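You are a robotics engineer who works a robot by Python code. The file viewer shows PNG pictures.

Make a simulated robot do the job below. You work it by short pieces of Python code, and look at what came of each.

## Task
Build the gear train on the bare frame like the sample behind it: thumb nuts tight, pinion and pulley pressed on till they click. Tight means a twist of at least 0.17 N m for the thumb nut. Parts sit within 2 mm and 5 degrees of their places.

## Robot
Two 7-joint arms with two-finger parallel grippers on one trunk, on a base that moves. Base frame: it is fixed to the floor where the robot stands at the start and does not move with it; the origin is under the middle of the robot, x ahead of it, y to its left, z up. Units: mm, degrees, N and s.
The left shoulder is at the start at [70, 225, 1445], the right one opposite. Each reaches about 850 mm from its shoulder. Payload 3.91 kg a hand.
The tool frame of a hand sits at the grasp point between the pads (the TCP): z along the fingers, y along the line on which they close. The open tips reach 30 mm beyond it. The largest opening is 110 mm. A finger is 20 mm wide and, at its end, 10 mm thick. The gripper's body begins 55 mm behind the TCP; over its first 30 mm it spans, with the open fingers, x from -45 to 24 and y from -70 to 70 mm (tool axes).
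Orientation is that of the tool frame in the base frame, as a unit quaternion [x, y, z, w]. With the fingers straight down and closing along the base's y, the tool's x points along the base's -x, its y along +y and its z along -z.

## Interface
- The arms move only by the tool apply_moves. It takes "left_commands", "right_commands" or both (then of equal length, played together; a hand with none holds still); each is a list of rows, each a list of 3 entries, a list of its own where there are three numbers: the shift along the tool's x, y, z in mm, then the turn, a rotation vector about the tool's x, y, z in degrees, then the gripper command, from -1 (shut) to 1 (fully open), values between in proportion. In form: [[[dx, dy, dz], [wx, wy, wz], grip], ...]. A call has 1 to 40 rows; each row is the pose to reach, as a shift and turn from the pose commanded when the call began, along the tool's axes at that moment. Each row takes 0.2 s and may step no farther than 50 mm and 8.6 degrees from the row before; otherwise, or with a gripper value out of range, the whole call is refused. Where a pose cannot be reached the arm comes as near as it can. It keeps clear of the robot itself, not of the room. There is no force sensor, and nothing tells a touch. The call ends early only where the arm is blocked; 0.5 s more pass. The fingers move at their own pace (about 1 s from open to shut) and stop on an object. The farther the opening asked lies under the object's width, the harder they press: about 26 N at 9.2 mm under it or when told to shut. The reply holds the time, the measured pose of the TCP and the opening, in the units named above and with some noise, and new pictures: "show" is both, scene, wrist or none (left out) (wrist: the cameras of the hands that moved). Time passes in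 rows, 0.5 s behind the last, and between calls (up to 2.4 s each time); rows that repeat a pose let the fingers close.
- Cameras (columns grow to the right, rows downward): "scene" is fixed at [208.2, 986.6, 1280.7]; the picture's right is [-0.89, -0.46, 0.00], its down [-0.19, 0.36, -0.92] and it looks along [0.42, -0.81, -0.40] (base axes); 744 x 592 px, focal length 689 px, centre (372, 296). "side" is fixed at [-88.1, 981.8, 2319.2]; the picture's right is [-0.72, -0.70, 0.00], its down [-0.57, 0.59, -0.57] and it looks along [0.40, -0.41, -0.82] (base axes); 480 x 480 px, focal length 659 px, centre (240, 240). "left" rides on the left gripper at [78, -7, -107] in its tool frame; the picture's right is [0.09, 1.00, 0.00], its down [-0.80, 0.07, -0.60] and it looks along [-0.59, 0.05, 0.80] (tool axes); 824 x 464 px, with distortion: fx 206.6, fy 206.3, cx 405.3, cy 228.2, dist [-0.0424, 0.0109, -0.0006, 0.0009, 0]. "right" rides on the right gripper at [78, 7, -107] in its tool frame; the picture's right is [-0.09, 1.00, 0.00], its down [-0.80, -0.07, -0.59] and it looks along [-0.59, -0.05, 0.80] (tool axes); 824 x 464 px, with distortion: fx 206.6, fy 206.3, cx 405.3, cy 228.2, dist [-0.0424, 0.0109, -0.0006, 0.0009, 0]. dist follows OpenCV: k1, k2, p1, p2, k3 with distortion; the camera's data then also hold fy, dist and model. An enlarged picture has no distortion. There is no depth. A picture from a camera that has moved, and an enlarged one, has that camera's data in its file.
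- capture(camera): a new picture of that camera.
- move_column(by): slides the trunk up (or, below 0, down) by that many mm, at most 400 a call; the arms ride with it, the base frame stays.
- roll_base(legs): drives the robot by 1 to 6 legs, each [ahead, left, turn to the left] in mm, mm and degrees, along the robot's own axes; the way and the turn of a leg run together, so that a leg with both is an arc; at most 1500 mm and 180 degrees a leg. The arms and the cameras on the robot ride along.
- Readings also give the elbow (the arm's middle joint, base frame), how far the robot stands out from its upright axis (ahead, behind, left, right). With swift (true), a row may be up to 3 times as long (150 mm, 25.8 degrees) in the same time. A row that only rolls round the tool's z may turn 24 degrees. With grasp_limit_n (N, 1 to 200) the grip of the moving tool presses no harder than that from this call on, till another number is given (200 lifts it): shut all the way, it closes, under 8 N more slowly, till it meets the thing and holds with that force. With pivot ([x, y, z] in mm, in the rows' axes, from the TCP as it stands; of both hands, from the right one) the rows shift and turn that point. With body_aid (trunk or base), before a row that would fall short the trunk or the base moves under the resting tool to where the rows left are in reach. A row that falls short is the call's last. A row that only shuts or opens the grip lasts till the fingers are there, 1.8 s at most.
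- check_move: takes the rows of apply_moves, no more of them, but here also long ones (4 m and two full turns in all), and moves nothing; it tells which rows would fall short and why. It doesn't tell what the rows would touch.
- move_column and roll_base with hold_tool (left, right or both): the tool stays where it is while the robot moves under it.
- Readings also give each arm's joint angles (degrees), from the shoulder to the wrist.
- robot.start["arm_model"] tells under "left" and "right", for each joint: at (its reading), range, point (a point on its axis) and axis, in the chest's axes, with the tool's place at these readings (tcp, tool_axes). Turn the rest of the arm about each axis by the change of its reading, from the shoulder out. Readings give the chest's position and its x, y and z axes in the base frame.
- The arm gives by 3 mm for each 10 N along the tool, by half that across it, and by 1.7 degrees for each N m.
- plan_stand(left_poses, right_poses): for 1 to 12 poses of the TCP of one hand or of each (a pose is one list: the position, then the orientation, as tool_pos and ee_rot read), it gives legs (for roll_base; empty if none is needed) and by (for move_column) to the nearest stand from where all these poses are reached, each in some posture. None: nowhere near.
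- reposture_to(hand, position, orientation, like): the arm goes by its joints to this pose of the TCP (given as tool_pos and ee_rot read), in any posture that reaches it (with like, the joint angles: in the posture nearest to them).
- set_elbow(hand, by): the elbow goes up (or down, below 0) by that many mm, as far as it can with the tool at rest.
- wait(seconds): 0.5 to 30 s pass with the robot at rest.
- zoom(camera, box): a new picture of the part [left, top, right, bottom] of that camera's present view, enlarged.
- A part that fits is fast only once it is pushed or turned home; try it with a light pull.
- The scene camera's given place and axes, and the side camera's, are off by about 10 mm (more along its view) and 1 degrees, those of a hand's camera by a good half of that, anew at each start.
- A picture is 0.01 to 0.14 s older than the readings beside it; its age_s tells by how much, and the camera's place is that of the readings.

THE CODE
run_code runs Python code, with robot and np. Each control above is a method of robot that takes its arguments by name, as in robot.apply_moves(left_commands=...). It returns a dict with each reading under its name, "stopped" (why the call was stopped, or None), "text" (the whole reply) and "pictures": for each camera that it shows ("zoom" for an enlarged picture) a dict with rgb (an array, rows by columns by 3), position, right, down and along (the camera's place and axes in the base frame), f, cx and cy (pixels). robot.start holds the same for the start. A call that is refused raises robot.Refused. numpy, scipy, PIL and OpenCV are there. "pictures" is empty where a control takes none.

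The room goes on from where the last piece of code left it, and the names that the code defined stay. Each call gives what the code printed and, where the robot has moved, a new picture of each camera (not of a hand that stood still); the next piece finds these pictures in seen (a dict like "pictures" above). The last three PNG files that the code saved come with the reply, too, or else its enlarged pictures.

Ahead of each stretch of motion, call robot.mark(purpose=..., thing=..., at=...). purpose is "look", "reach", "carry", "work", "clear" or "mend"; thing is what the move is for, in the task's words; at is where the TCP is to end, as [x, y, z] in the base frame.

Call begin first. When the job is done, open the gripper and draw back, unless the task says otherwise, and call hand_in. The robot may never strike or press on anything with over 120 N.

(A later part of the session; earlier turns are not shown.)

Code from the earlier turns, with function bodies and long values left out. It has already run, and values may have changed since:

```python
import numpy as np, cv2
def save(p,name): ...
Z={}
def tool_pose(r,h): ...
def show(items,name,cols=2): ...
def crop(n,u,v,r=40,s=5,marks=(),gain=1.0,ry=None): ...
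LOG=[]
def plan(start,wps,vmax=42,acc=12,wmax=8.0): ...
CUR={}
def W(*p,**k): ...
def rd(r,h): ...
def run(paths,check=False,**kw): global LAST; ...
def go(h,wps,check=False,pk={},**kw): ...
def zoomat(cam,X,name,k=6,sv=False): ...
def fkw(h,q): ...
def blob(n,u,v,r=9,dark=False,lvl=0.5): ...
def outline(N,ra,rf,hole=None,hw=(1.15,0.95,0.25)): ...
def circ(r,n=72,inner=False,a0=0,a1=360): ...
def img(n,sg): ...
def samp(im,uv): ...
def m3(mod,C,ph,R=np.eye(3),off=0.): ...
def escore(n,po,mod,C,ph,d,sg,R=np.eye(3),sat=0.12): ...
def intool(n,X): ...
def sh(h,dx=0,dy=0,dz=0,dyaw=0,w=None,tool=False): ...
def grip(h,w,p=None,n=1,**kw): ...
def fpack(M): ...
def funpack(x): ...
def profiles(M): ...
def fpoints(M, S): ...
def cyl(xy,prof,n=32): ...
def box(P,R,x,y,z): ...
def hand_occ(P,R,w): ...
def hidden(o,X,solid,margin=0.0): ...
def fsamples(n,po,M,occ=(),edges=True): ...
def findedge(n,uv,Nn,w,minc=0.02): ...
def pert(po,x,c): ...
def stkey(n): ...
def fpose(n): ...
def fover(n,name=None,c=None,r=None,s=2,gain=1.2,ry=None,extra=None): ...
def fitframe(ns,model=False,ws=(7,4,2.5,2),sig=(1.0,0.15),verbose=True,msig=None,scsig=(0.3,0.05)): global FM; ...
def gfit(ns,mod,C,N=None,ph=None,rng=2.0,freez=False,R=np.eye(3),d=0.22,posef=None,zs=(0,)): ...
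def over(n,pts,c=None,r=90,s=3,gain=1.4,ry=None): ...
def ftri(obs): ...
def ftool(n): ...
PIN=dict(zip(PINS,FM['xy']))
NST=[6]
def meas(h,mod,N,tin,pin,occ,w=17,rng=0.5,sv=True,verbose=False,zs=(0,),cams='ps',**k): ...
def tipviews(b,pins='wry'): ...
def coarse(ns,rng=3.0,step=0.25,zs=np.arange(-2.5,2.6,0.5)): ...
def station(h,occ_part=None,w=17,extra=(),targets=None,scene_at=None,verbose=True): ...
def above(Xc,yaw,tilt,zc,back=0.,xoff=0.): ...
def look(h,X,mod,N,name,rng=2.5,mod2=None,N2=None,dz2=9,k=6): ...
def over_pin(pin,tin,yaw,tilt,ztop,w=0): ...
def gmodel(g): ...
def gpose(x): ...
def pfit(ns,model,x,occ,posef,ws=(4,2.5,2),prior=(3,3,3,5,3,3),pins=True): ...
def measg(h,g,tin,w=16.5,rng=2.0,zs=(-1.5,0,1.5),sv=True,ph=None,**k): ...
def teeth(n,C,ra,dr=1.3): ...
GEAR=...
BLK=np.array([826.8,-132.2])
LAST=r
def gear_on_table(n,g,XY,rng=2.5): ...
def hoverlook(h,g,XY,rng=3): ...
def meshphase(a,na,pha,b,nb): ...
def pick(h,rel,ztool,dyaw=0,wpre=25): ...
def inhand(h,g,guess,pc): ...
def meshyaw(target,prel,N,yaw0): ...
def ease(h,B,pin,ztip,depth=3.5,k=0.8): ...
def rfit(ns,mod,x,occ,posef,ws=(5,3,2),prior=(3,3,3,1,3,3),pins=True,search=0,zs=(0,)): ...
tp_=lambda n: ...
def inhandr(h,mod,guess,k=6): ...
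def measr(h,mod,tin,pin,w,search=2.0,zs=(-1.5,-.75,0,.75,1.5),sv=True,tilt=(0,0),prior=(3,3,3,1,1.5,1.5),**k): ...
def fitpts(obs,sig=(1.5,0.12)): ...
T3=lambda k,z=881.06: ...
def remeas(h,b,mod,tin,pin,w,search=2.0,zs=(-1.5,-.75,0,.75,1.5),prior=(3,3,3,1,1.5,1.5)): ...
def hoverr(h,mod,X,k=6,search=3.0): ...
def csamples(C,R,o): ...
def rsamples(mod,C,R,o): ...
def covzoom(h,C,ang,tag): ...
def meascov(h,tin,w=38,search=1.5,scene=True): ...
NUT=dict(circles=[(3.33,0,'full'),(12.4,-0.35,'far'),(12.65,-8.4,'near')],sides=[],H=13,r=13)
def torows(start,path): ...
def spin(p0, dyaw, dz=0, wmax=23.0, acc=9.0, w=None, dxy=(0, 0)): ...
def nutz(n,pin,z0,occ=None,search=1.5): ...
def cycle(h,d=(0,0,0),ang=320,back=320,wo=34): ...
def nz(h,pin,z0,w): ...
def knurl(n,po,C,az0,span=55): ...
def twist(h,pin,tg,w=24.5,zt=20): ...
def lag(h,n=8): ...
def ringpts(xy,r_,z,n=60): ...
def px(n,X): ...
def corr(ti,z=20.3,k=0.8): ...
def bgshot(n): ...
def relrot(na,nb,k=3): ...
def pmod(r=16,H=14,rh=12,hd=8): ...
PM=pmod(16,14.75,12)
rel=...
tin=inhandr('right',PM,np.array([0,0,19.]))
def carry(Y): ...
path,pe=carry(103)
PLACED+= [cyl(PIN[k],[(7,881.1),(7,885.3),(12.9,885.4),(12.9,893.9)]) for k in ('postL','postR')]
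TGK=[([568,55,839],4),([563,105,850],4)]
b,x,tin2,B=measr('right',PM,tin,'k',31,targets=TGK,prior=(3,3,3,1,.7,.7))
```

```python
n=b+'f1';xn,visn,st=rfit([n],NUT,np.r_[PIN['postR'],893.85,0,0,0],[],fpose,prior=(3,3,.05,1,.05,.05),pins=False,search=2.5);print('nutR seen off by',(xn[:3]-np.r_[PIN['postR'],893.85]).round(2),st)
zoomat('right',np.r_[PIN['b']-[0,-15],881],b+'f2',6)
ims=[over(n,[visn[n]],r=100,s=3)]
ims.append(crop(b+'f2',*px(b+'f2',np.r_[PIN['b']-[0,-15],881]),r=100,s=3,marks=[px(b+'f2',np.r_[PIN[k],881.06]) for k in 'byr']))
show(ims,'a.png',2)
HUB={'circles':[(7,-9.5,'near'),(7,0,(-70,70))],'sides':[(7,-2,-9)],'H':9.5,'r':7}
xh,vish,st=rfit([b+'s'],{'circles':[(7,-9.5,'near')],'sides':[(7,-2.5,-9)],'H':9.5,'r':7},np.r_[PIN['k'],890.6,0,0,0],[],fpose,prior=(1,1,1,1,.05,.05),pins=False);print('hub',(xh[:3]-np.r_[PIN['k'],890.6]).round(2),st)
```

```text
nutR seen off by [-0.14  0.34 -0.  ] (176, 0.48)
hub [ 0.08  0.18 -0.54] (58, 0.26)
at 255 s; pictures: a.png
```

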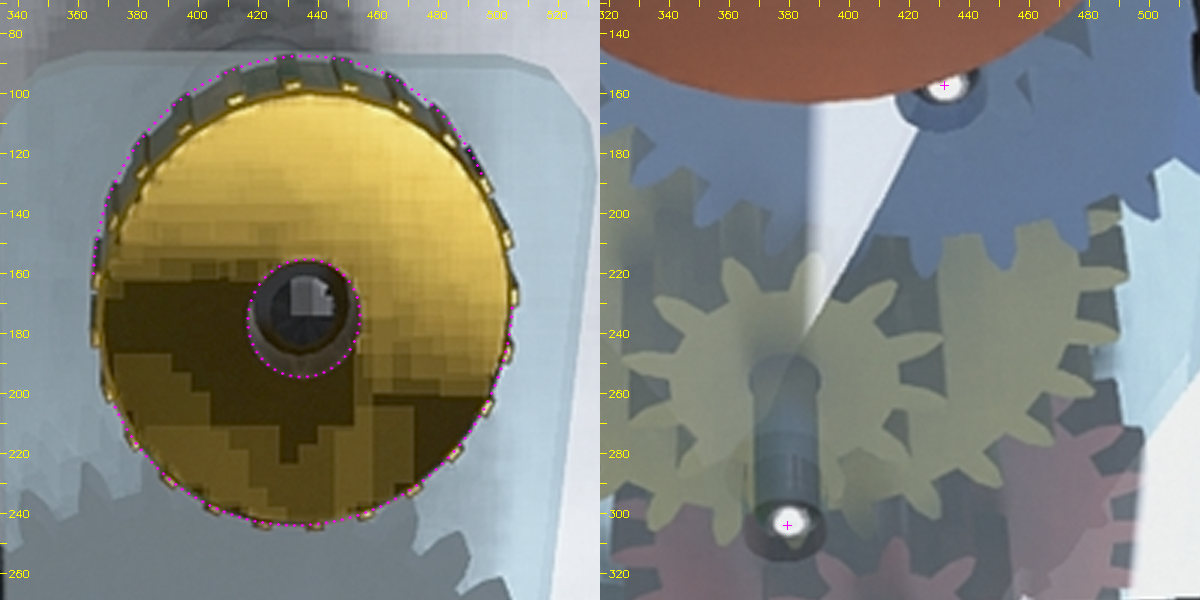

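```python
p1=sh('right',-1.05,0.2,-2.3);p2=sh('right',-1.05,0.2,-6.2)
robot.mark(purpose='carry',thing='pulley',at=p2[:3].round(1).tolist())
r=go('right',[W(p1,v=3,r=0.5),W(p2,v=1.8)])
b,x,tin2,B=measr('right',PM,tin,'k',31,targets=TGK,prior=(3,3,3,1,.7,.7))
```

```text
right t 255.8 cmd [561.7 124.7 921.7 103.    0.    0.    0. ] read-cmd [-0.2  0.2 -0.5  0.2  0.1 -0.2] w 30.7 q [75.4, 14.8, -117.6, 119.5, -68.7, -27.4, 90.2] elb [684.0, -122.4, 1277.8] chest z 1360.9
r93 coarse [ 1.25 -0.25  0.5 ] 0.69 edges 78 median px 0.17 good 0.96
r93 (356, 0.28) top [563.3  124.35 903.9 ] tilt [0.3  0.28] bottom err [0.22 0.94] z 889.15 | tool [563.08 126.   921.39] [103.11   0.12  -0.41] tool-cmd [ 1.4   1.29 -0.33] in [ 1.69  0.04 17.49]
at 256 s; pictures: scene, right, side, o.png
```

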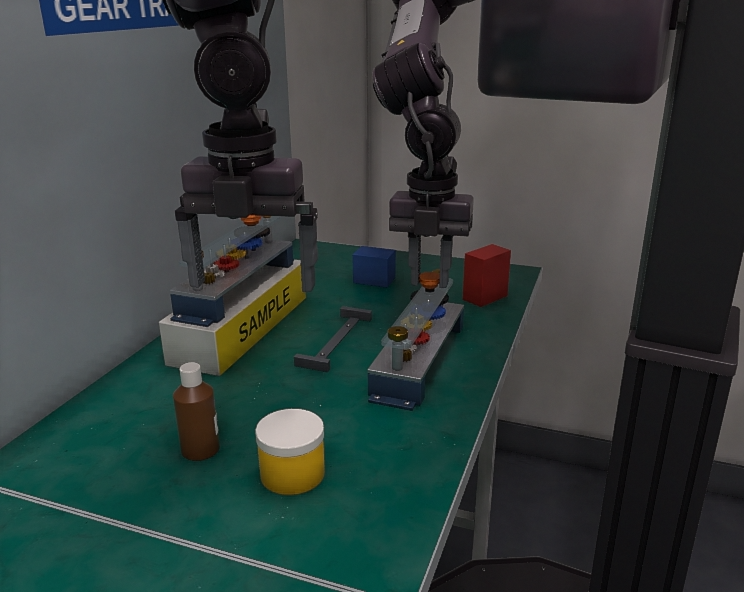

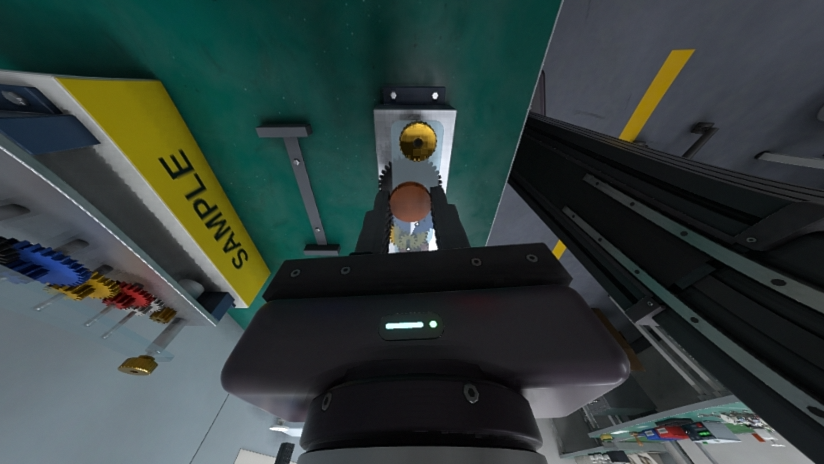

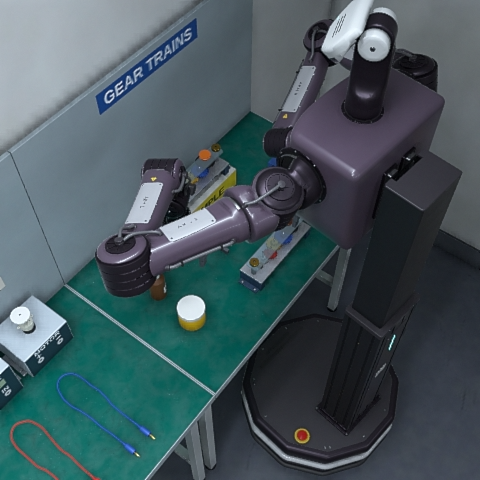

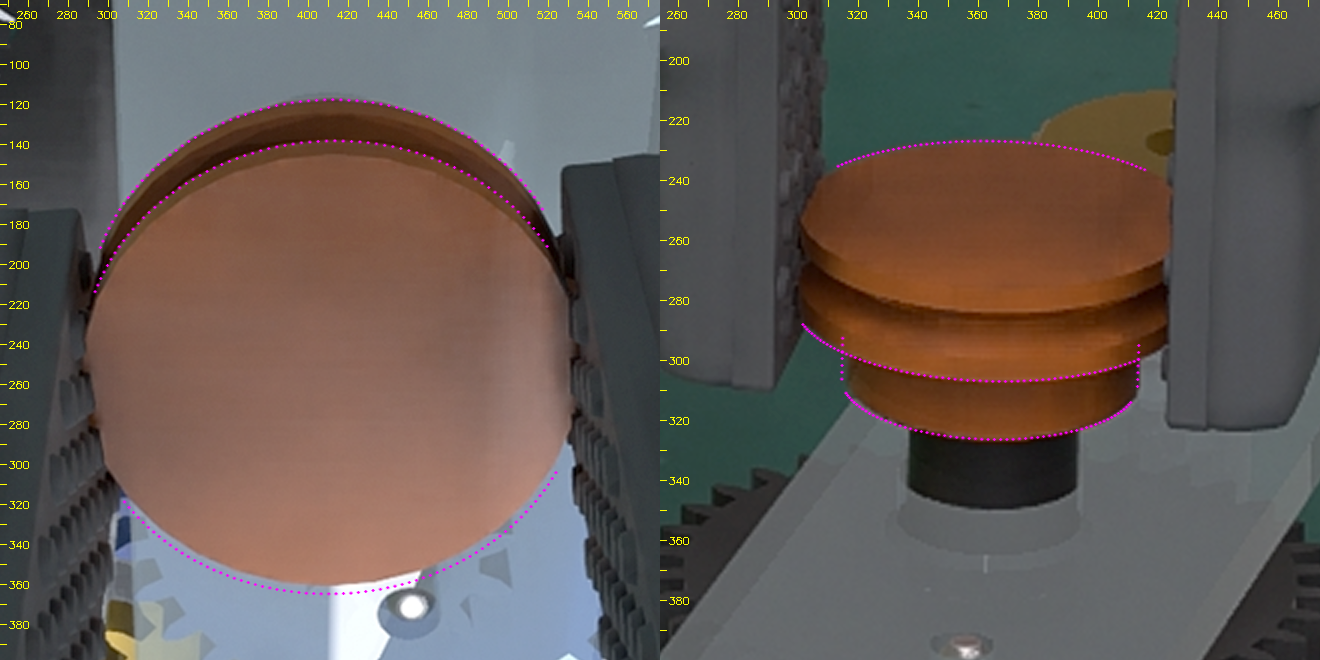

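```python
def fixk(b,tin=tin):
    n=b+'f1';xn,visn,st=rfit([n],NUT,np.r_[PIN['postR'],893.85,0,0,0],[],fpose,prior=(3,3,.05,1,.05,.05),pins=False,search=2.5)
    obs=[(n,np.r_[PIN['postR'],893.85],*px(n,xn[:3]))]
    zoomat('right',np.r_[PIN['b']-[0,-15],881],b+'f2',6);n2=b+'f2';g=img(n2,2.0).sum(2);ims=[]
    for k in 'by':
        u,v=px(n2,np.r_[PIN[k],881.06]);ims.append((k,u,v))
    return obs,ims
obs,ims=fixk(b);print(obs,ims)
show([crop(b+'f2',u,v,r=30,s=8,marks=[(u,v)]) for k,u,v in ims],'a.png',2)
```

```text
[('r93f1', array([564.49322975,  80.15838706, 893.85      ]), 439.4748808997874, 180.19494609872584)] [('b', 433.65587067854784, 152.33592937800023), ('y', 380.30496768899184, 301.97394732843225)]
at 256 s; pictures: a.png
```

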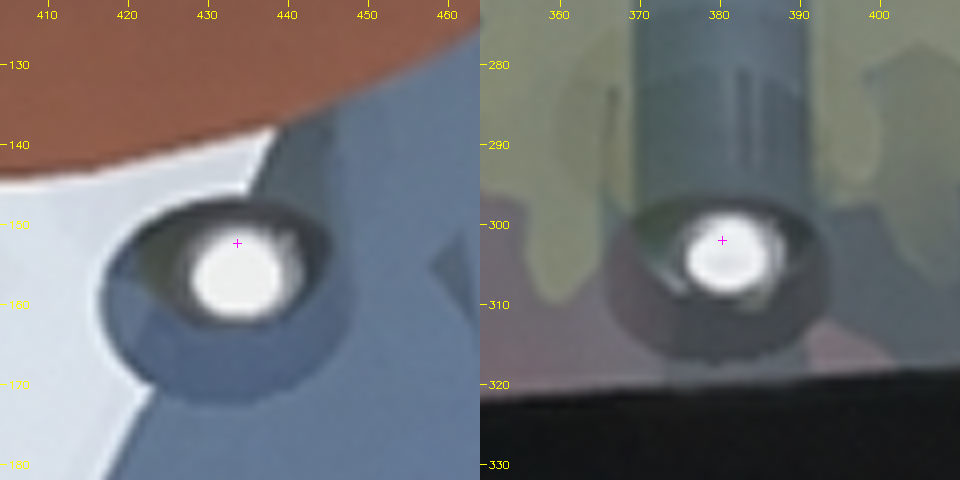

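```python
fitpts(obs+[(b+'f2',np.r_[PIN['b'],881.06],433.7,156.6),(b+'f2',np.r_[PIN['y'],881.06],380.7,303.8)],sig=(1.5,0.15))
x,tin2,B=remeas('right',b,PM,tin,'k',31,prior=(3,3,3,1,.7,.7))
P,R=ftool(b+'p');xw,_,st=rfit([b+'p'],PM,np.r_[P+R@tin,0,0,0],hand_occ(P,R,32),fpose,prior=(3,3,2,1,.3,.3),pins=False);print('wrist only',xw.round(2),(R.T@(xw[:3]-P)).round(2),st)
def pz(n,z0,occ=[]):
    xx,vis,st=rfit([n],PM,np.r_[PIN['k'],z0,0,0,0],occ,fpose,prior=(.03,.03,2,1,.1,.1),pins=False,ws=(7,5,3,2));print(n,xx.round(2),st);return xx,vis
_=pz(b+'s',903.6,hand_occ(P,R,32))
```

```text
pts [ 1.51 -1.32  1.61  0.04 -0.01 -0.04] [ 0.3 -0.1 -0.3 -0.5  0.   0.6]
r93 (412, 0.29) top [563.48 123.37 903.49] tilt [-0.19  0.26] bottom err [ 0.41 -0.17] z 888.74 | tool [563.34 124.47 922.39] [103.07   0.18  -0.4 ] tool-cmd [ 1.66 -0.24  0.66] in [ 1.16 -0.02 18.89]
wrist only [563.39 123.82 902.59   0.    -0.01   0.28] [ 0.7  -0.04 19.79] (211, 0.16)
r93s [563.03 123.5  903.6   -0.     0.     0.02] (196, 0.33)
at 256 s; pictures: o.png
```

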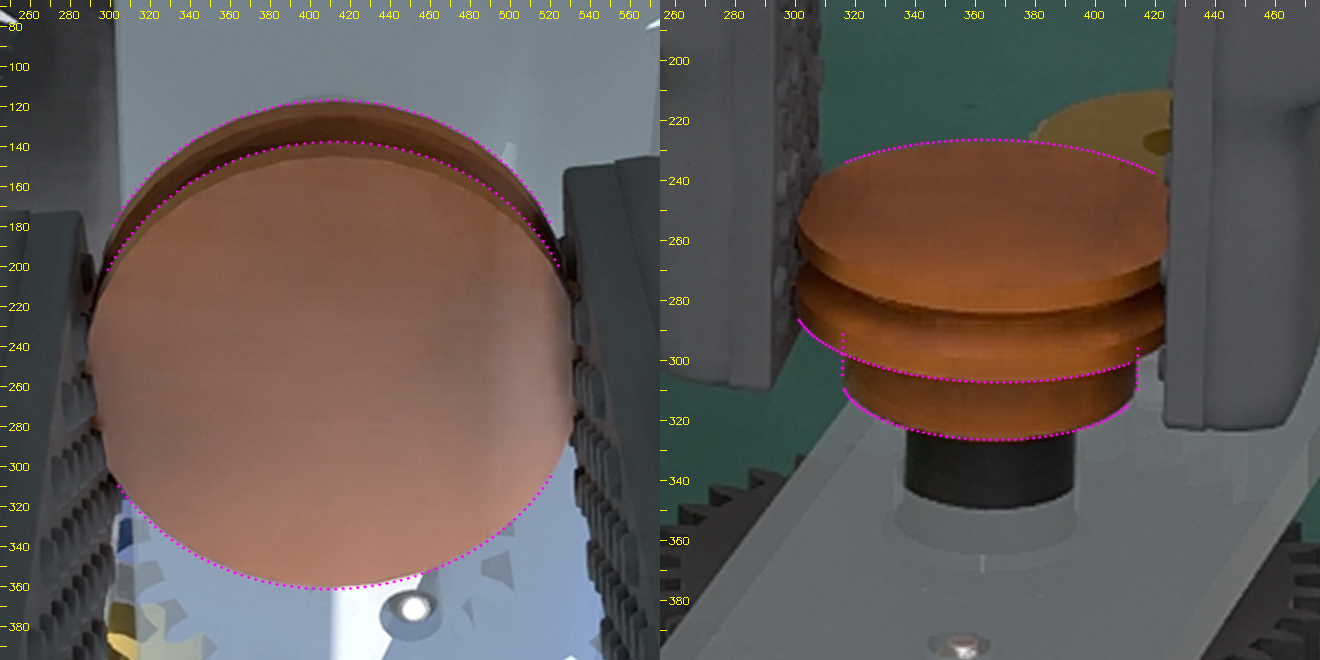

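```python
p2=sh('right',-0.2,0,-10.0)
robot.mark(purpose='work',thing='pulley',at=p2[:3].round(1).tolist())
r=go('right',[W(p2,v=2.0)])
def pul(z0,w=32):
    NST[0]+=1;n=f'p{NST[0]}s';zoomat('scene',np.r_[PIN['k'],893],n,6);P,R=tool_pose(LAST,'right')
    occ=hand_occ(P,R,w)
    xx,vis,st=rfit([n],PM,np.r_[PIN['k'],z0,0,0,0],occ,fpose,prior=(2,2,2,1,.1,.1),pins=False,search=0.01,zs=np.arange(-3,3.1,0.25))
    xx,vis=pz(n,xx[2],occ);show([over(n,[vis[n]],r=110,s=3,gain=1.3)],'o.png',1);return xx
xx=pul(900.5);tq=inhandr('right',PM,np.array([1.0,0,18.5]))
n=f'p{NST[0]-1}s';show([over(n,[pz(n,xx[2])[1][n]],r=110,s=3,gain=1.3)],'b.png',1)
```

```text
right t 257.2 cmd [561.5 124.7 911.7 103.    0.    0.    0. ] read-cmd [-0.5  0.7  4.3  0.1  0.2 -0.1] w 30.7 q [74.8, 14.8, -118.0, 118.8, -68.0, -28.1, 89.4] elb [685.9, -119.6, 1275.7] chest z 1361.7
p94s [563.01 123.49 898.68  -0.     0.07   0.03] (200, 0.24)
in hand [561.49 125.37 898.25  -0.     0.13   0.2 ] (207, 0.16) in tool [ 0.7  -0.04 19.76]
p94s [563.01 123.49 898.68  -0.     0.07   0.04] (236, 0.25)
at 257 s; pictures: scene, right, side, o.png, b.png
```

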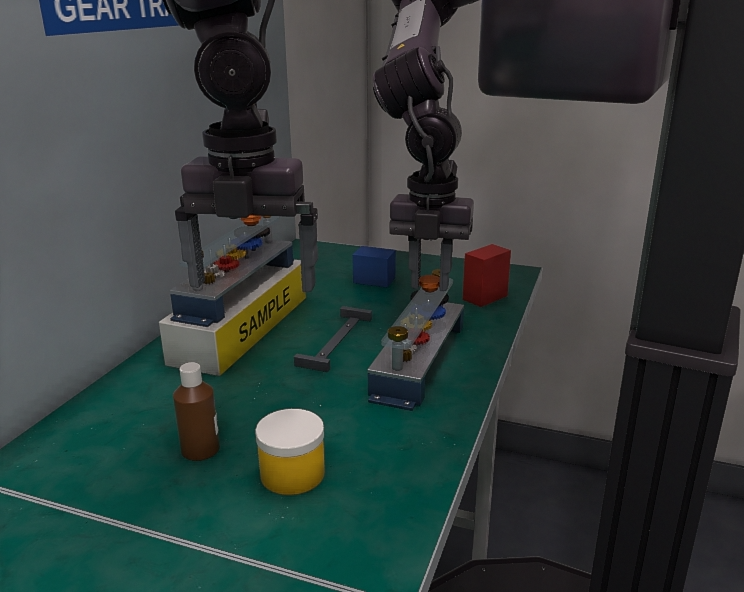

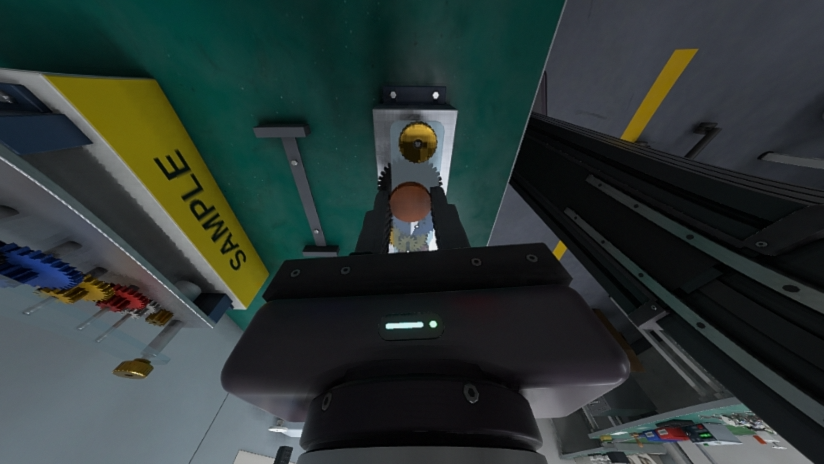

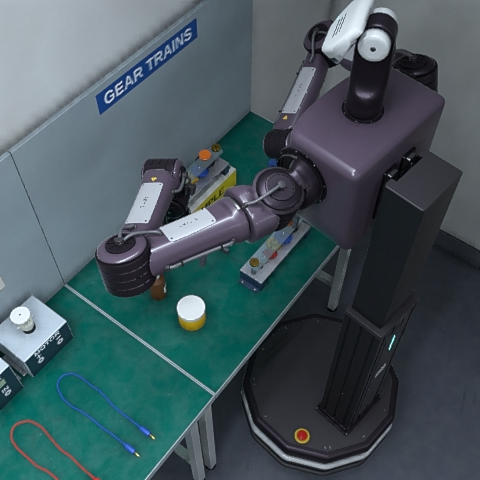

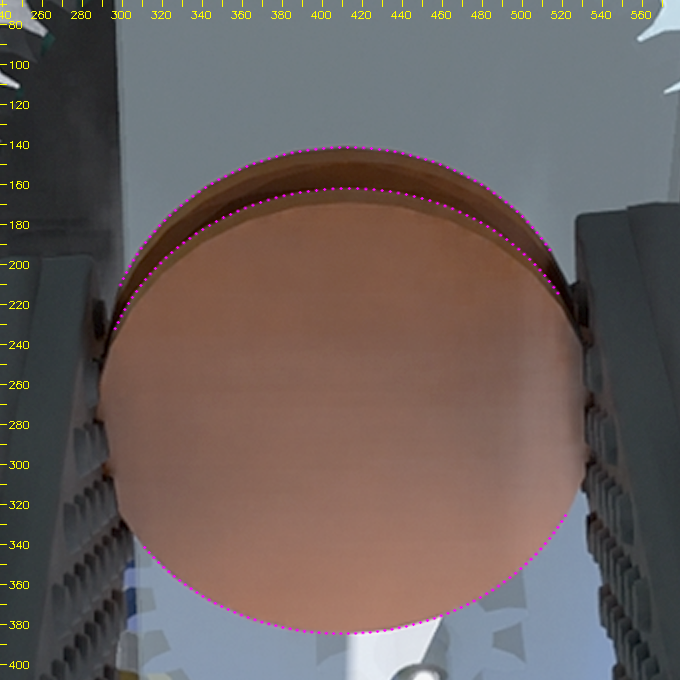

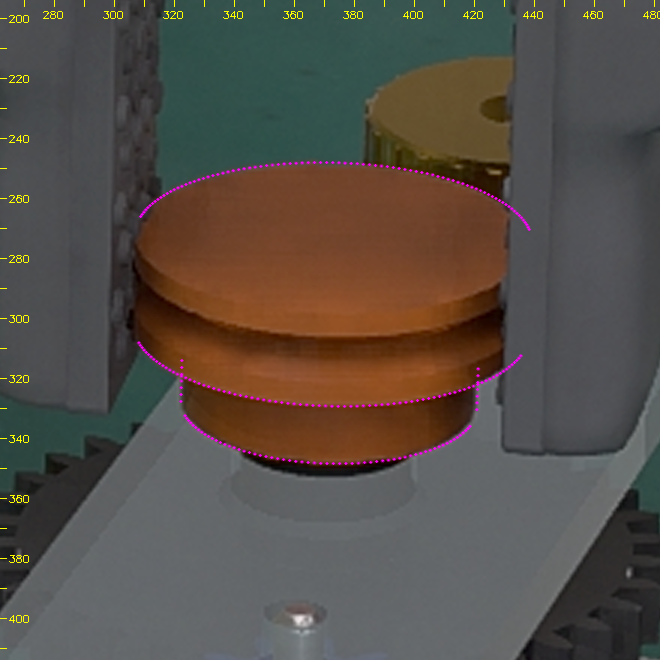

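```python
print(BLK);print(GEAR.get('k') if isinstance(GEAR,dict) else GEAR)
zoomat('scene',[563,123,880],'pk0',8);save(Z['pk0'],'a.png')
zoomat('left',[563,123,880],'pl0',6);save(Z['pl0'],'b.png')
```

```text
[ 826.8 -132.2]
{'N': 36, 'ra': 28.35, 'n': 0, 'rs': 6.95, 'H': 18.5}
at 257 s; pictures: a.png, b.png
```

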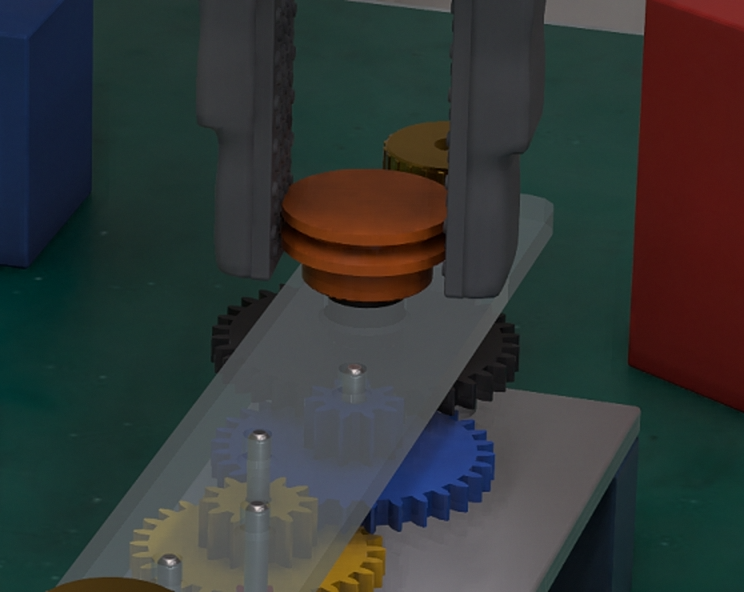

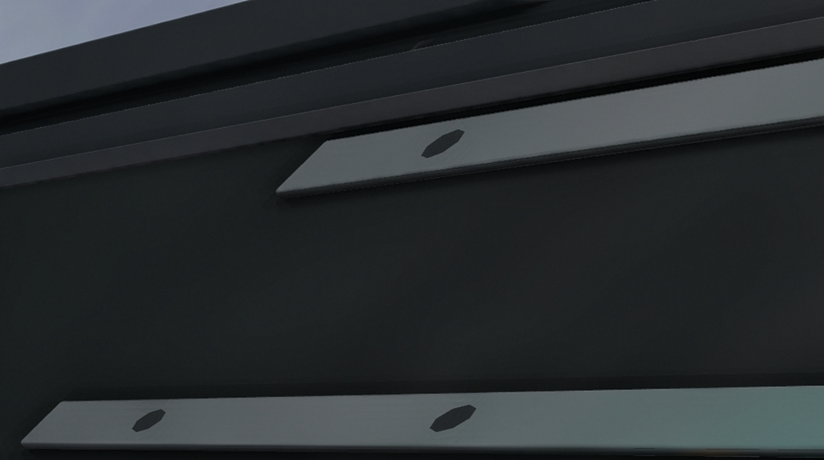

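```python
p2=CUR['right'].copy();p2[2]=919.6
robot.mark(purpose='work',thing='pulley',at=p2[:3].round(1).tolist())
r=go('right',[W(p2,v=2.2)])
xx=pul(900.5);zoomat('scene',[563,123,880],'pk1',8)
show([crop(n,370,300,r=180,s=2,gain=1.5,ry=150) for n in ['pk0','pk1']],'a.png',2)
```

```text
right t 258.3 cmd [561.5 124.7 919.6 103.    0.    0.    0. ] read-cmd [-1.7 -0.3 -1.8  0.1  0.3 -0.2] w 30.7 q [74.9, 15.1, -117.8, 119.3, -68.2, -28.0, 89.7] elb [681.9, -120.9, 1277.1] chest z 1362.3
p96s [562.99 123.48 900.28  -0.     0.08   0.04] (196, 0.24)
at 258 s; pictures: scene, side, o.png, a.png
```

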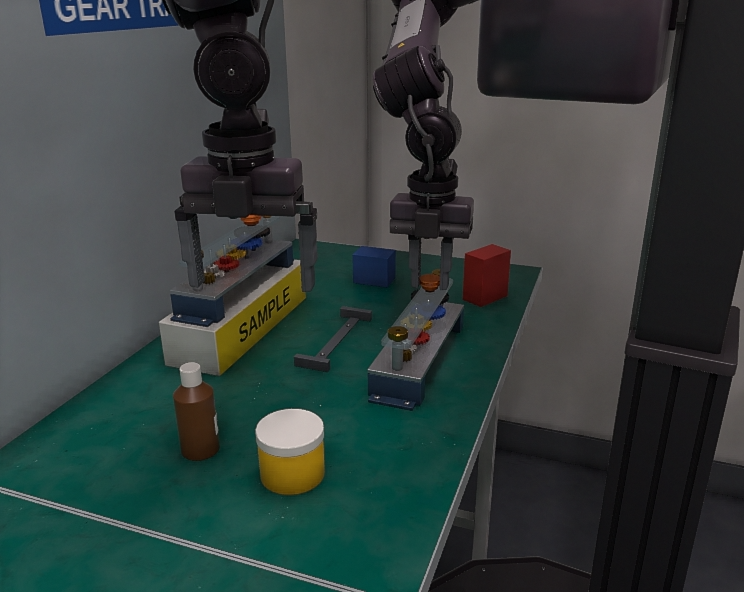

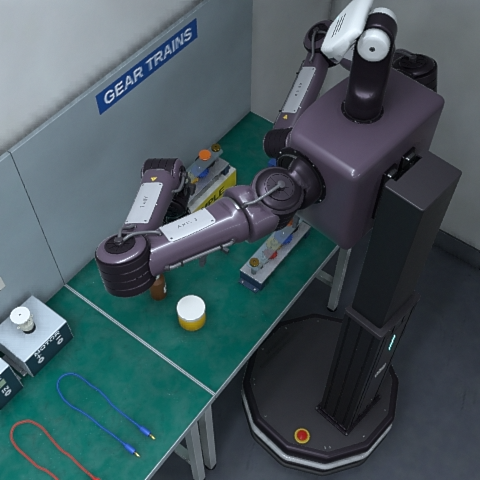

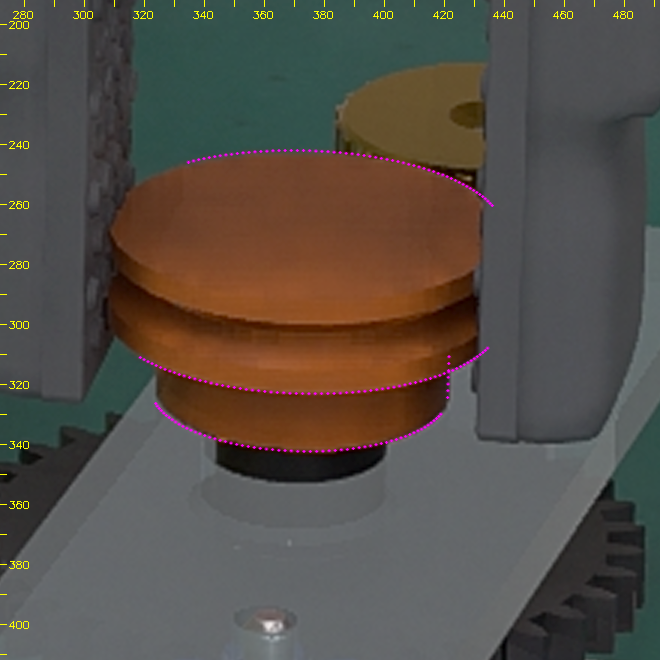

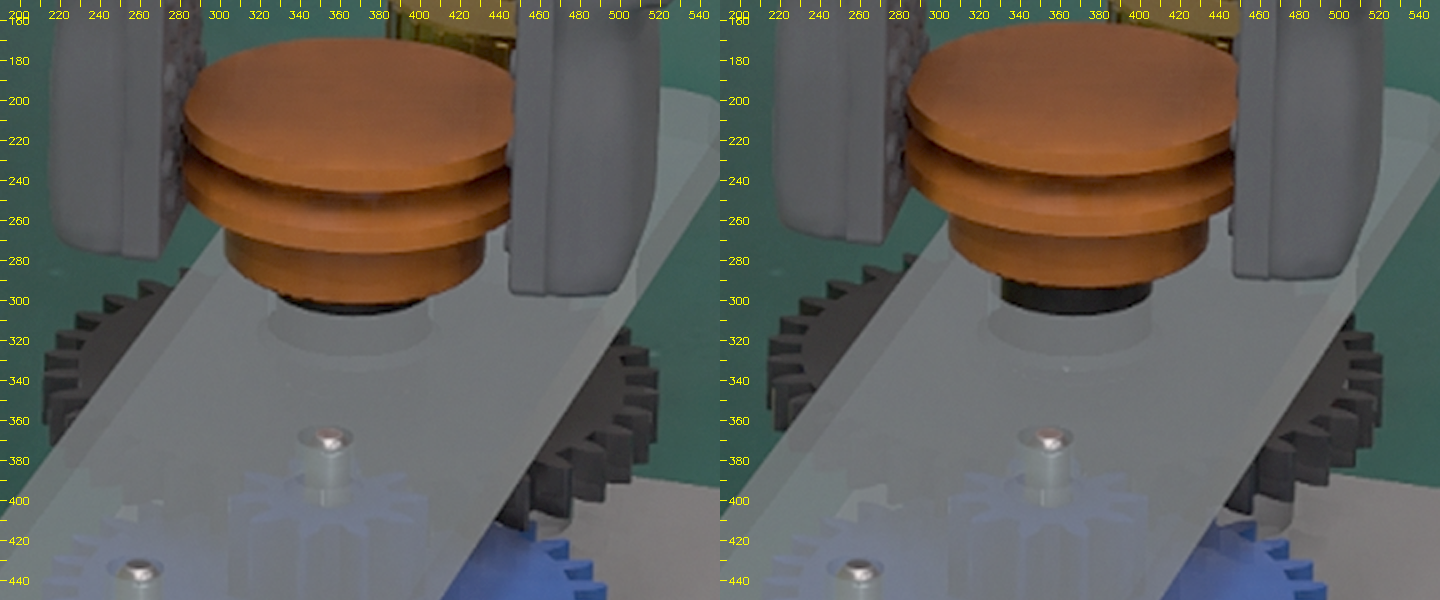

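```python
p2=sh('right',0,0,5.2)
robot.mark(purpose='work',thing='pulley',at=p2[:3].round(1).tolist())
r=go('right',[W(p2,v=1.8)])
xx=pul(903.5);zoomat('scene',[563,123,880],'pk2',8)
show([crop(n,370,300,r=180,s=2,gain=1.5,ry=170) for n in ['pk0','pk2']],'a.png',2)
```

```text
right t 259.5 cmd [561.5 124.7 924.8 103.    0.    0.    0. ] read-cmd [ 0.4 -0.  -1.3  0.1 -0.2 -0.1] w 30.7 q [75.4, 14.4, -117.2, 119.7, -69.7, -27.5, 91.2] elb [681.0, -119.7, 1279.5] chest z 1363.1
p97s [562.97 123.48 905.58   0.    -0.05  -0.02] (201, 0.32)
at 259 s; pictures: scene, right, side, o.png, a.png
```

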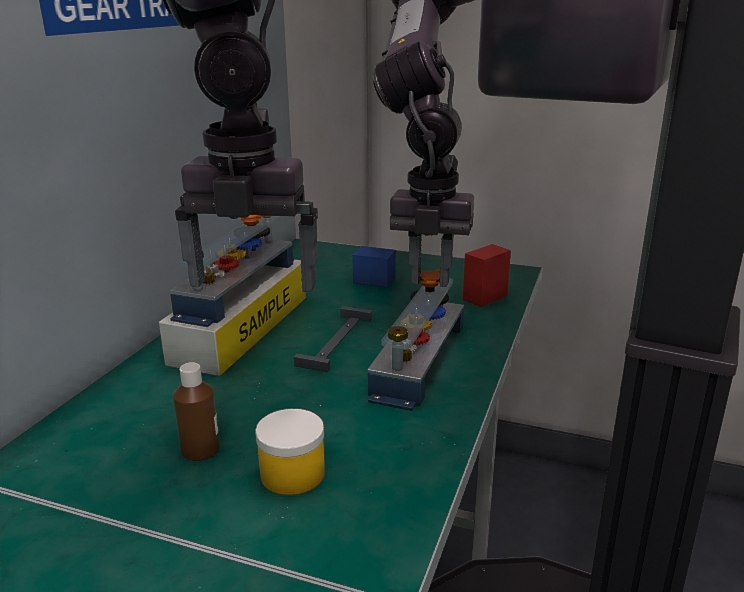

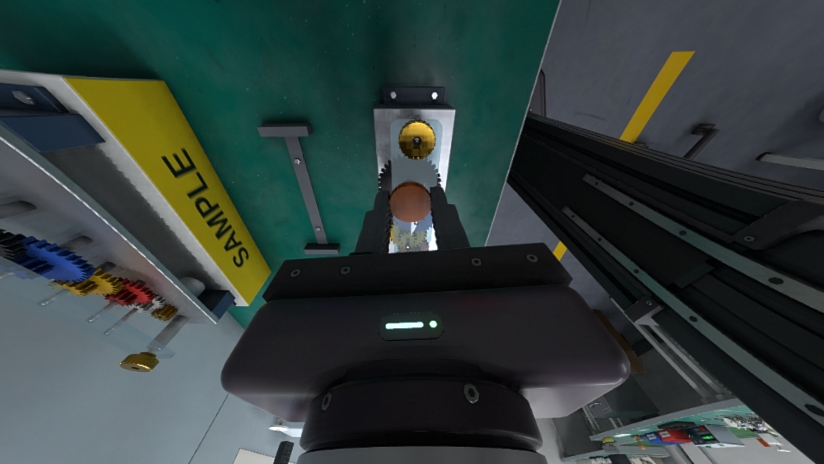

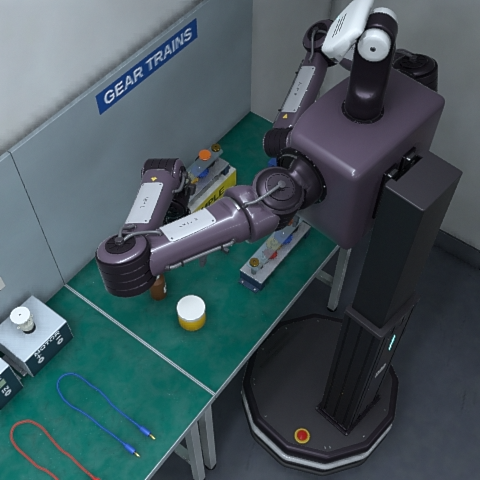

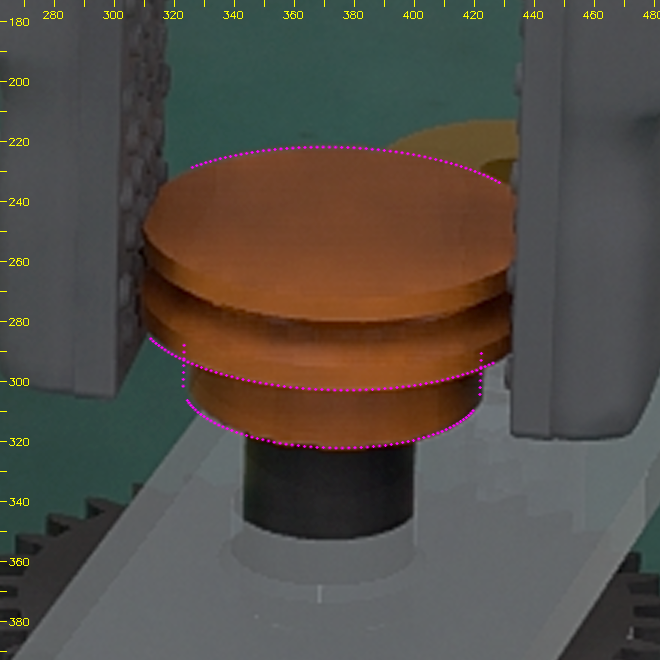

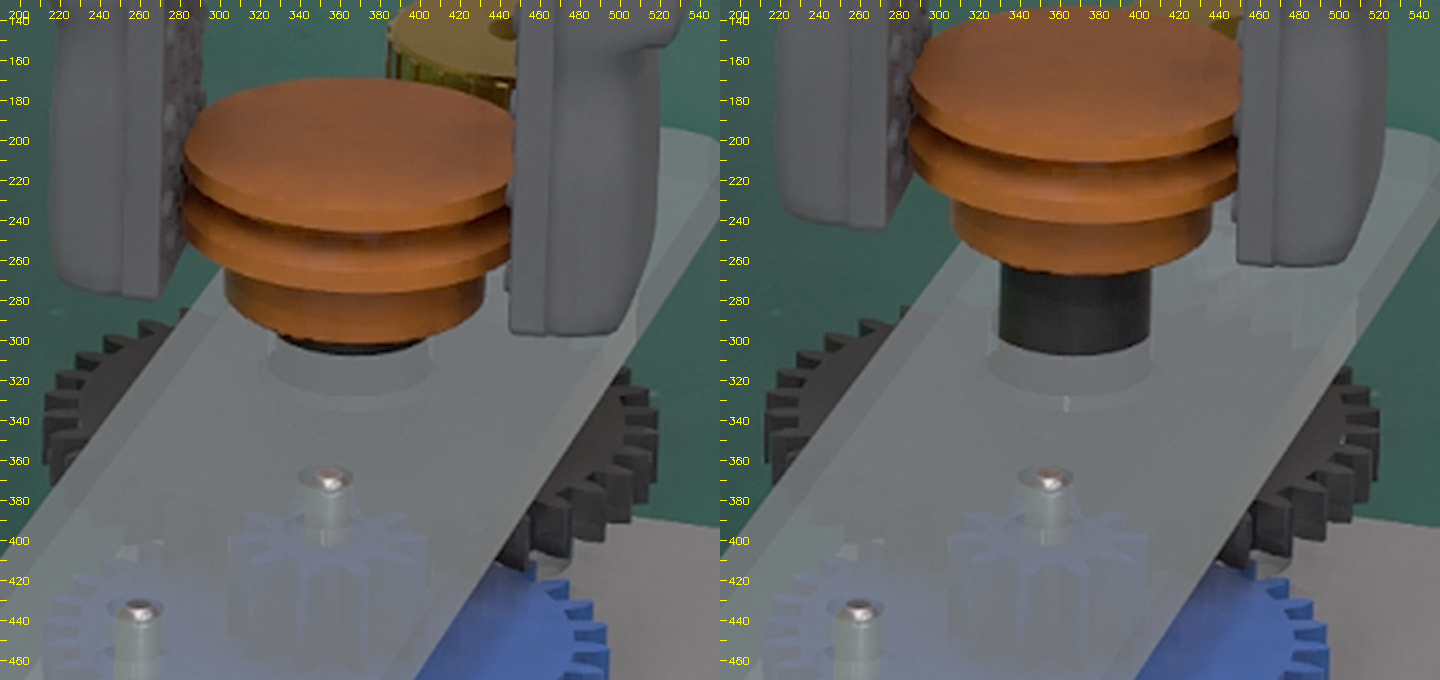

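```python
print(GEAR)
n='pk0';ims=[]
for n in ['pk0','pk1']:
    o=crop(n,490,365,r=50,s=7,gain=1.8,ry=60);u0,v0=440,305
    for z,c in [(877.1,(255,0,0)),(874,(0,255,0)),(872,(255,0,255)),(867,(0,255,255))]:
        for u,v in px(n,ringpts(PIN['k'],28.35,z,240)): cv2.circle(o,(int((u-u0)*7),int((v-v0)*7)),1,c,-1)
    ims.append(o)
show(ims,'a.png',2)
```

```text
{'w': {'N': 20, 'ra': 16.33, 'n': 10}, 'r': {'N': 24, 'ra': 19.35, 'n': 10}, 'y': {'N': 28, 'ra': 22.35, 'n': 12, 'rs': 10.4}, 'b': {'N': 32, 'ra': 25.35, 'n': 10}, 'k': {'N': 36, 'ra': 28.35, 'n': 0, 'rs': 6.95, 'H': 18.5}}
at 259 s; pictures: a.png
```

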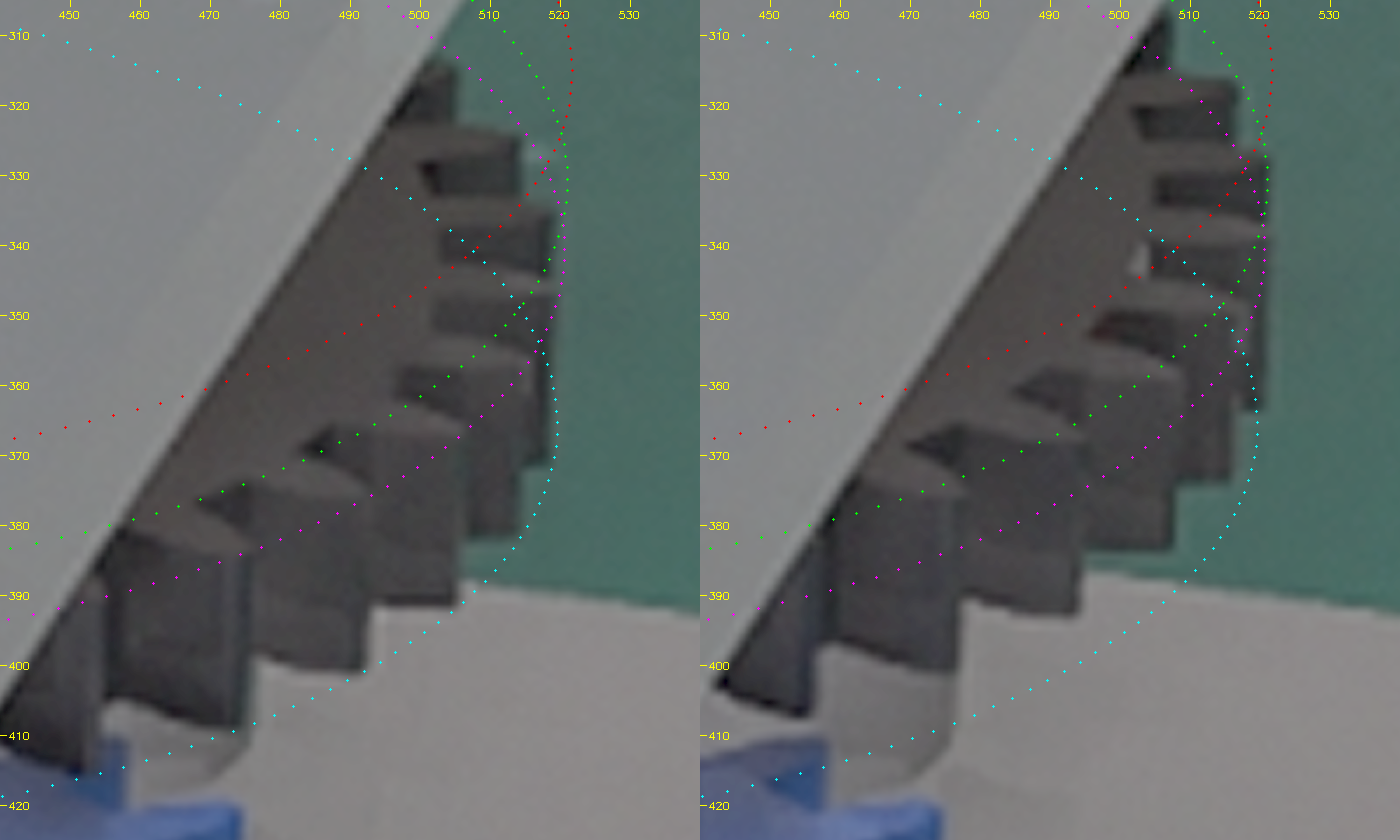

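```python
p1=sh('right',0,0,14);p2=sh('right',0.1,0,2.6)
robot.mark(purpose='mend',thing='pulley',at=p2[:3].round(1).tolist())
r=run({'right':np.vstack([plan(CUR['right'],[W(p1,v=6)]),plan(p1,[W(p2,v=5)])])})
def measP():
    b,x,t2,B=measr('right',PM,tin,'k',31,targets=TGK,prior=(3,3,3,1,.7,.7),sv=False)
    obs,ims=fixk(b)
    for k,u,v in ims:
        g=img(b+'f2',2.0).sum(2);w=g[int(v)-9:int(v)+10,int(u)-9:int(u)+10];j=np.unravel_index(w.argmax(),w.shape)
        uu,vv=blob(b+'f2',int(u)-9+j[1]+.5,int(v)-9+j[0]+.5,r=10)
        if k=='y' or x[2]<906: obs.append((b+'f2',np.r_[PIN[k],881.06],uu,vv))
    fitpts(obs,sig=(1.5,0.15))
    x,t2,B=remeas('right',b,PM,tin,'k',31,prior=(3,3,3,1,.7,.7));return b,x,t2,B
b,x,tin2,B=measP()
```

```text
right t 260.9 cmd [561.6 124.7 927.4 103.    0.    0.    0. ] read-cmd [-0.6 -0.5 -0.8 -0.1 -0.2 -0. ] w 30.7 q [76.2, 14.4, -117.5, 120.4, -69.4, -27.1, 91.8] elb [683.6, -117.2, 1283.8] chest z 1363.2
r98 coarse [ 1.75 -0.25 -0.5 ] 0.68 edges 78 median px 0.14 good 0.95
r98 (395, 0.27) top [562.38 123.48 908.81] tilt [-0.13  0.1 ] bottom err [-0.65 -0.04] z 894.06 | tool [562.08 125.01 926.69] [103.04  -0.15  -0.09] tool-cmd [ 0.5   0.3  -0.71] in [ 1.51  0.03 17.89]
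pts [ 1.86 -1.08  0.99  0.02  0.01  0.01] [ 0.  -0.2 -0.1  0.2]
r98 (414, 0.21) top [562.63 122.87 908.54] tilt [-0.29  0.04] bottom err [-0.39 -0.69] z 893.79 | tool [562.44 123.72 928.02] [103.    -0.14  -0.11] tool-cmd [ 0.86 -0.99  0.62] in [ 0.83 -0.03 19.48]
at 261 s; pictures: scene, side, o.png
```

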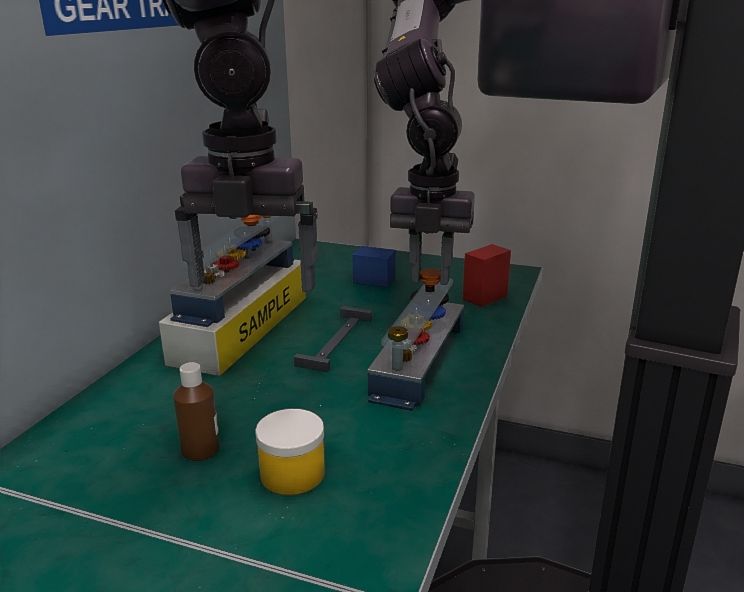

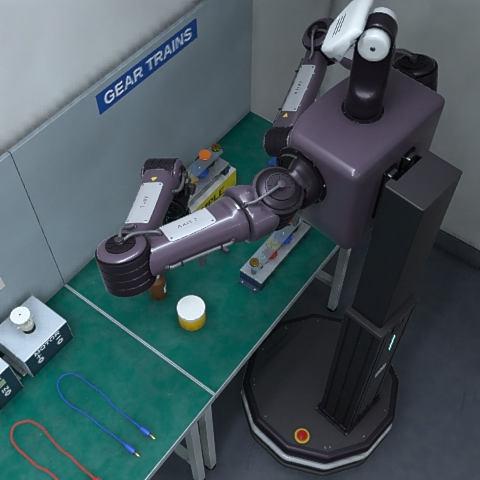

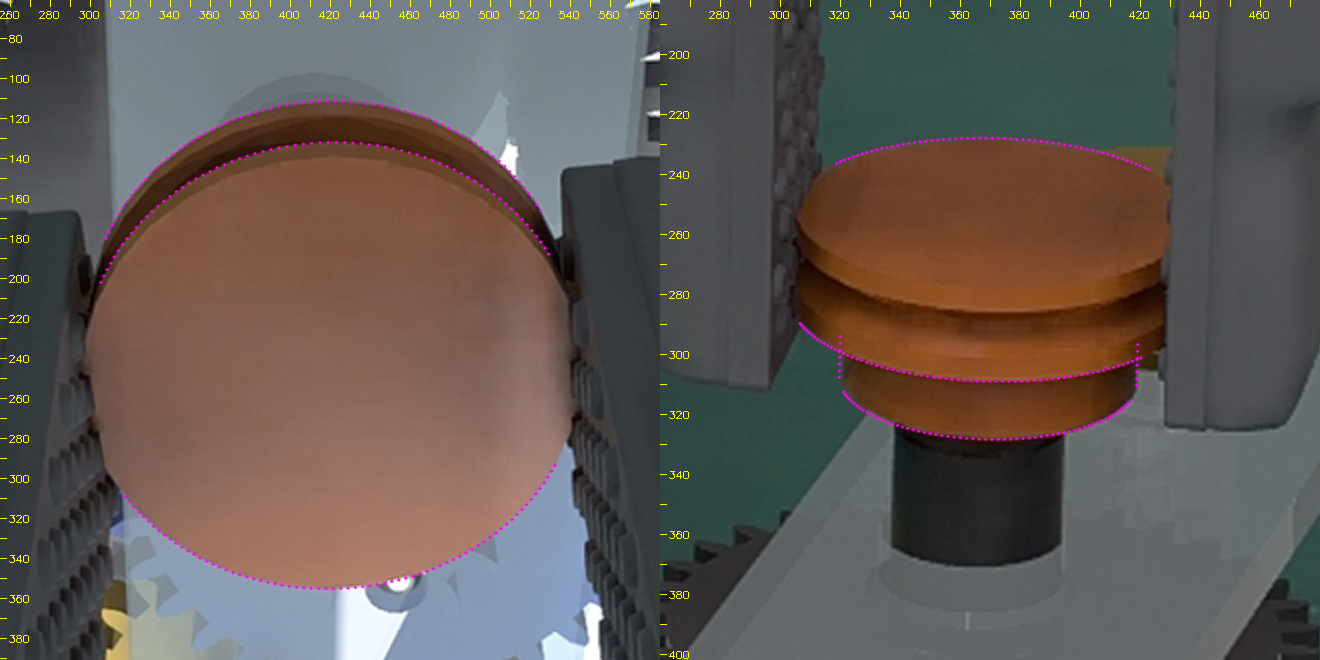

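```python
def shift(na,nb,box):
    ga=np.asarray(Z[na]['rgb']).astype(np.float32).mean(2);gb=np.asarray(Z[nb]['rgb']).astype(np.float32).mean(2)
    l,t,r_,b_=box;T=ga[t:b_,l:r_];S=gb[t-45:b_+12,l-8:r_+8]
    m=cv2.matchTemplate(S,T,cv2.TM_CCOEFF_NORMED);j,i=np.unravel_index(m.argmax(),m.shape)
    dj=0.5*(m[j-1,i]-m[j+1,i])/(m[j-1,i]-2*m[j,i]+m[j+1,i]) if 0<j<m.shape[0]-1 else 0
    return round(-(j+dj-45)/5.08,2),round(float(m.max()),2)
def state(tag):
    zoomat('scene',[563,123,880],tag,8);return 'pulley',shift('pk0',tag,(300,215,430,288)),'gear',shift('pk0',tag,(209,325,240,372)),shift('pk0',tag,(495,345,524,386))
for n in ['pk1','pk2']: print(n,shift('pk0',n,(300,215,430,288)),shift('pk0',n,(209,325,240,372)),shift('pk0',n,(495,345,524,386)))
robot.mark(purpose='mend',thing='pulley',at=[562.0,125.2,917.4])
p1=sh('right',0.4,0.5,-2.3);p2=sh('right',0.4,0.5,-6.4)
r=go('right',[W(p1,v=3,r=0.5),W(p2,v=1.8)]);print(CUR['right'][2],state('q0'))
for i,dz in enumerate([-1.8,-1.8]):
    r=go('right',[W(sh('right',0,0,dz),v=1.5)]);print(CUR['right'][2],state(f'q{i+1}'))
```

```text
pk1 (1.61, 0.99) (1.55, 0.94) (1.56, 0.94)
pk2 (6.86, 0.96) (0.21, 0.99) (0.09, 0.92)
right t 261.7 cmd [562.  125.2 921.  103.    0.    0.    0. ] read-cmd [ 0.1 -1.2 -2.1  0.1 -0.2 -0.1] w 30.7 q [75.5, 14.1, -118.0, 119.2, -68.7, -27.5, 90.8] elb [684.3, -113.8, 1277.9] chest z 1363.2
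921.0000000000001 ('pulley', (3.32, 0.98), 'gear', (0.21, 0.99), (0.09, 0.92))
right t 262.6 cmd [562.  125.2 919.2 103.    0.    0.    0. ] read-cmd [-0.2 -1.1 -0.6 -0.1 -0.2 -0.1] w 30.7 q [75.4, 14.2, -118.2, 119.2, -68.5, -27.7, 90.6] elb [684.1, -118.6, 1279.8] chest z 1363.2
919.2000000000002 ('pulley', (2.26, 0.97), 'gear', (0.29, 0.98), (0.15, 0.94))
right t 263.3 cmd [562.  125.2 917.4 103.    0.    0.    0. ] read-cmd [-1.1 -0.3  0.3  0.1 -0.2 -0. ] w 30.7 q [75.2, 14.4, -118.3, 119.0, -68.1, -27.9, 90.1] elb [682.2, -120.7, 1278.2] chest z 1363.2
917.4000000000002 ('pulley', (0.31, 0.98), 'gear', (0.47, 0.98), (0.35, 0.92))
at 263 s; pictures: scene, right, side, 959_zoom.png, 962_zoom.png, 965_zoom.png
```

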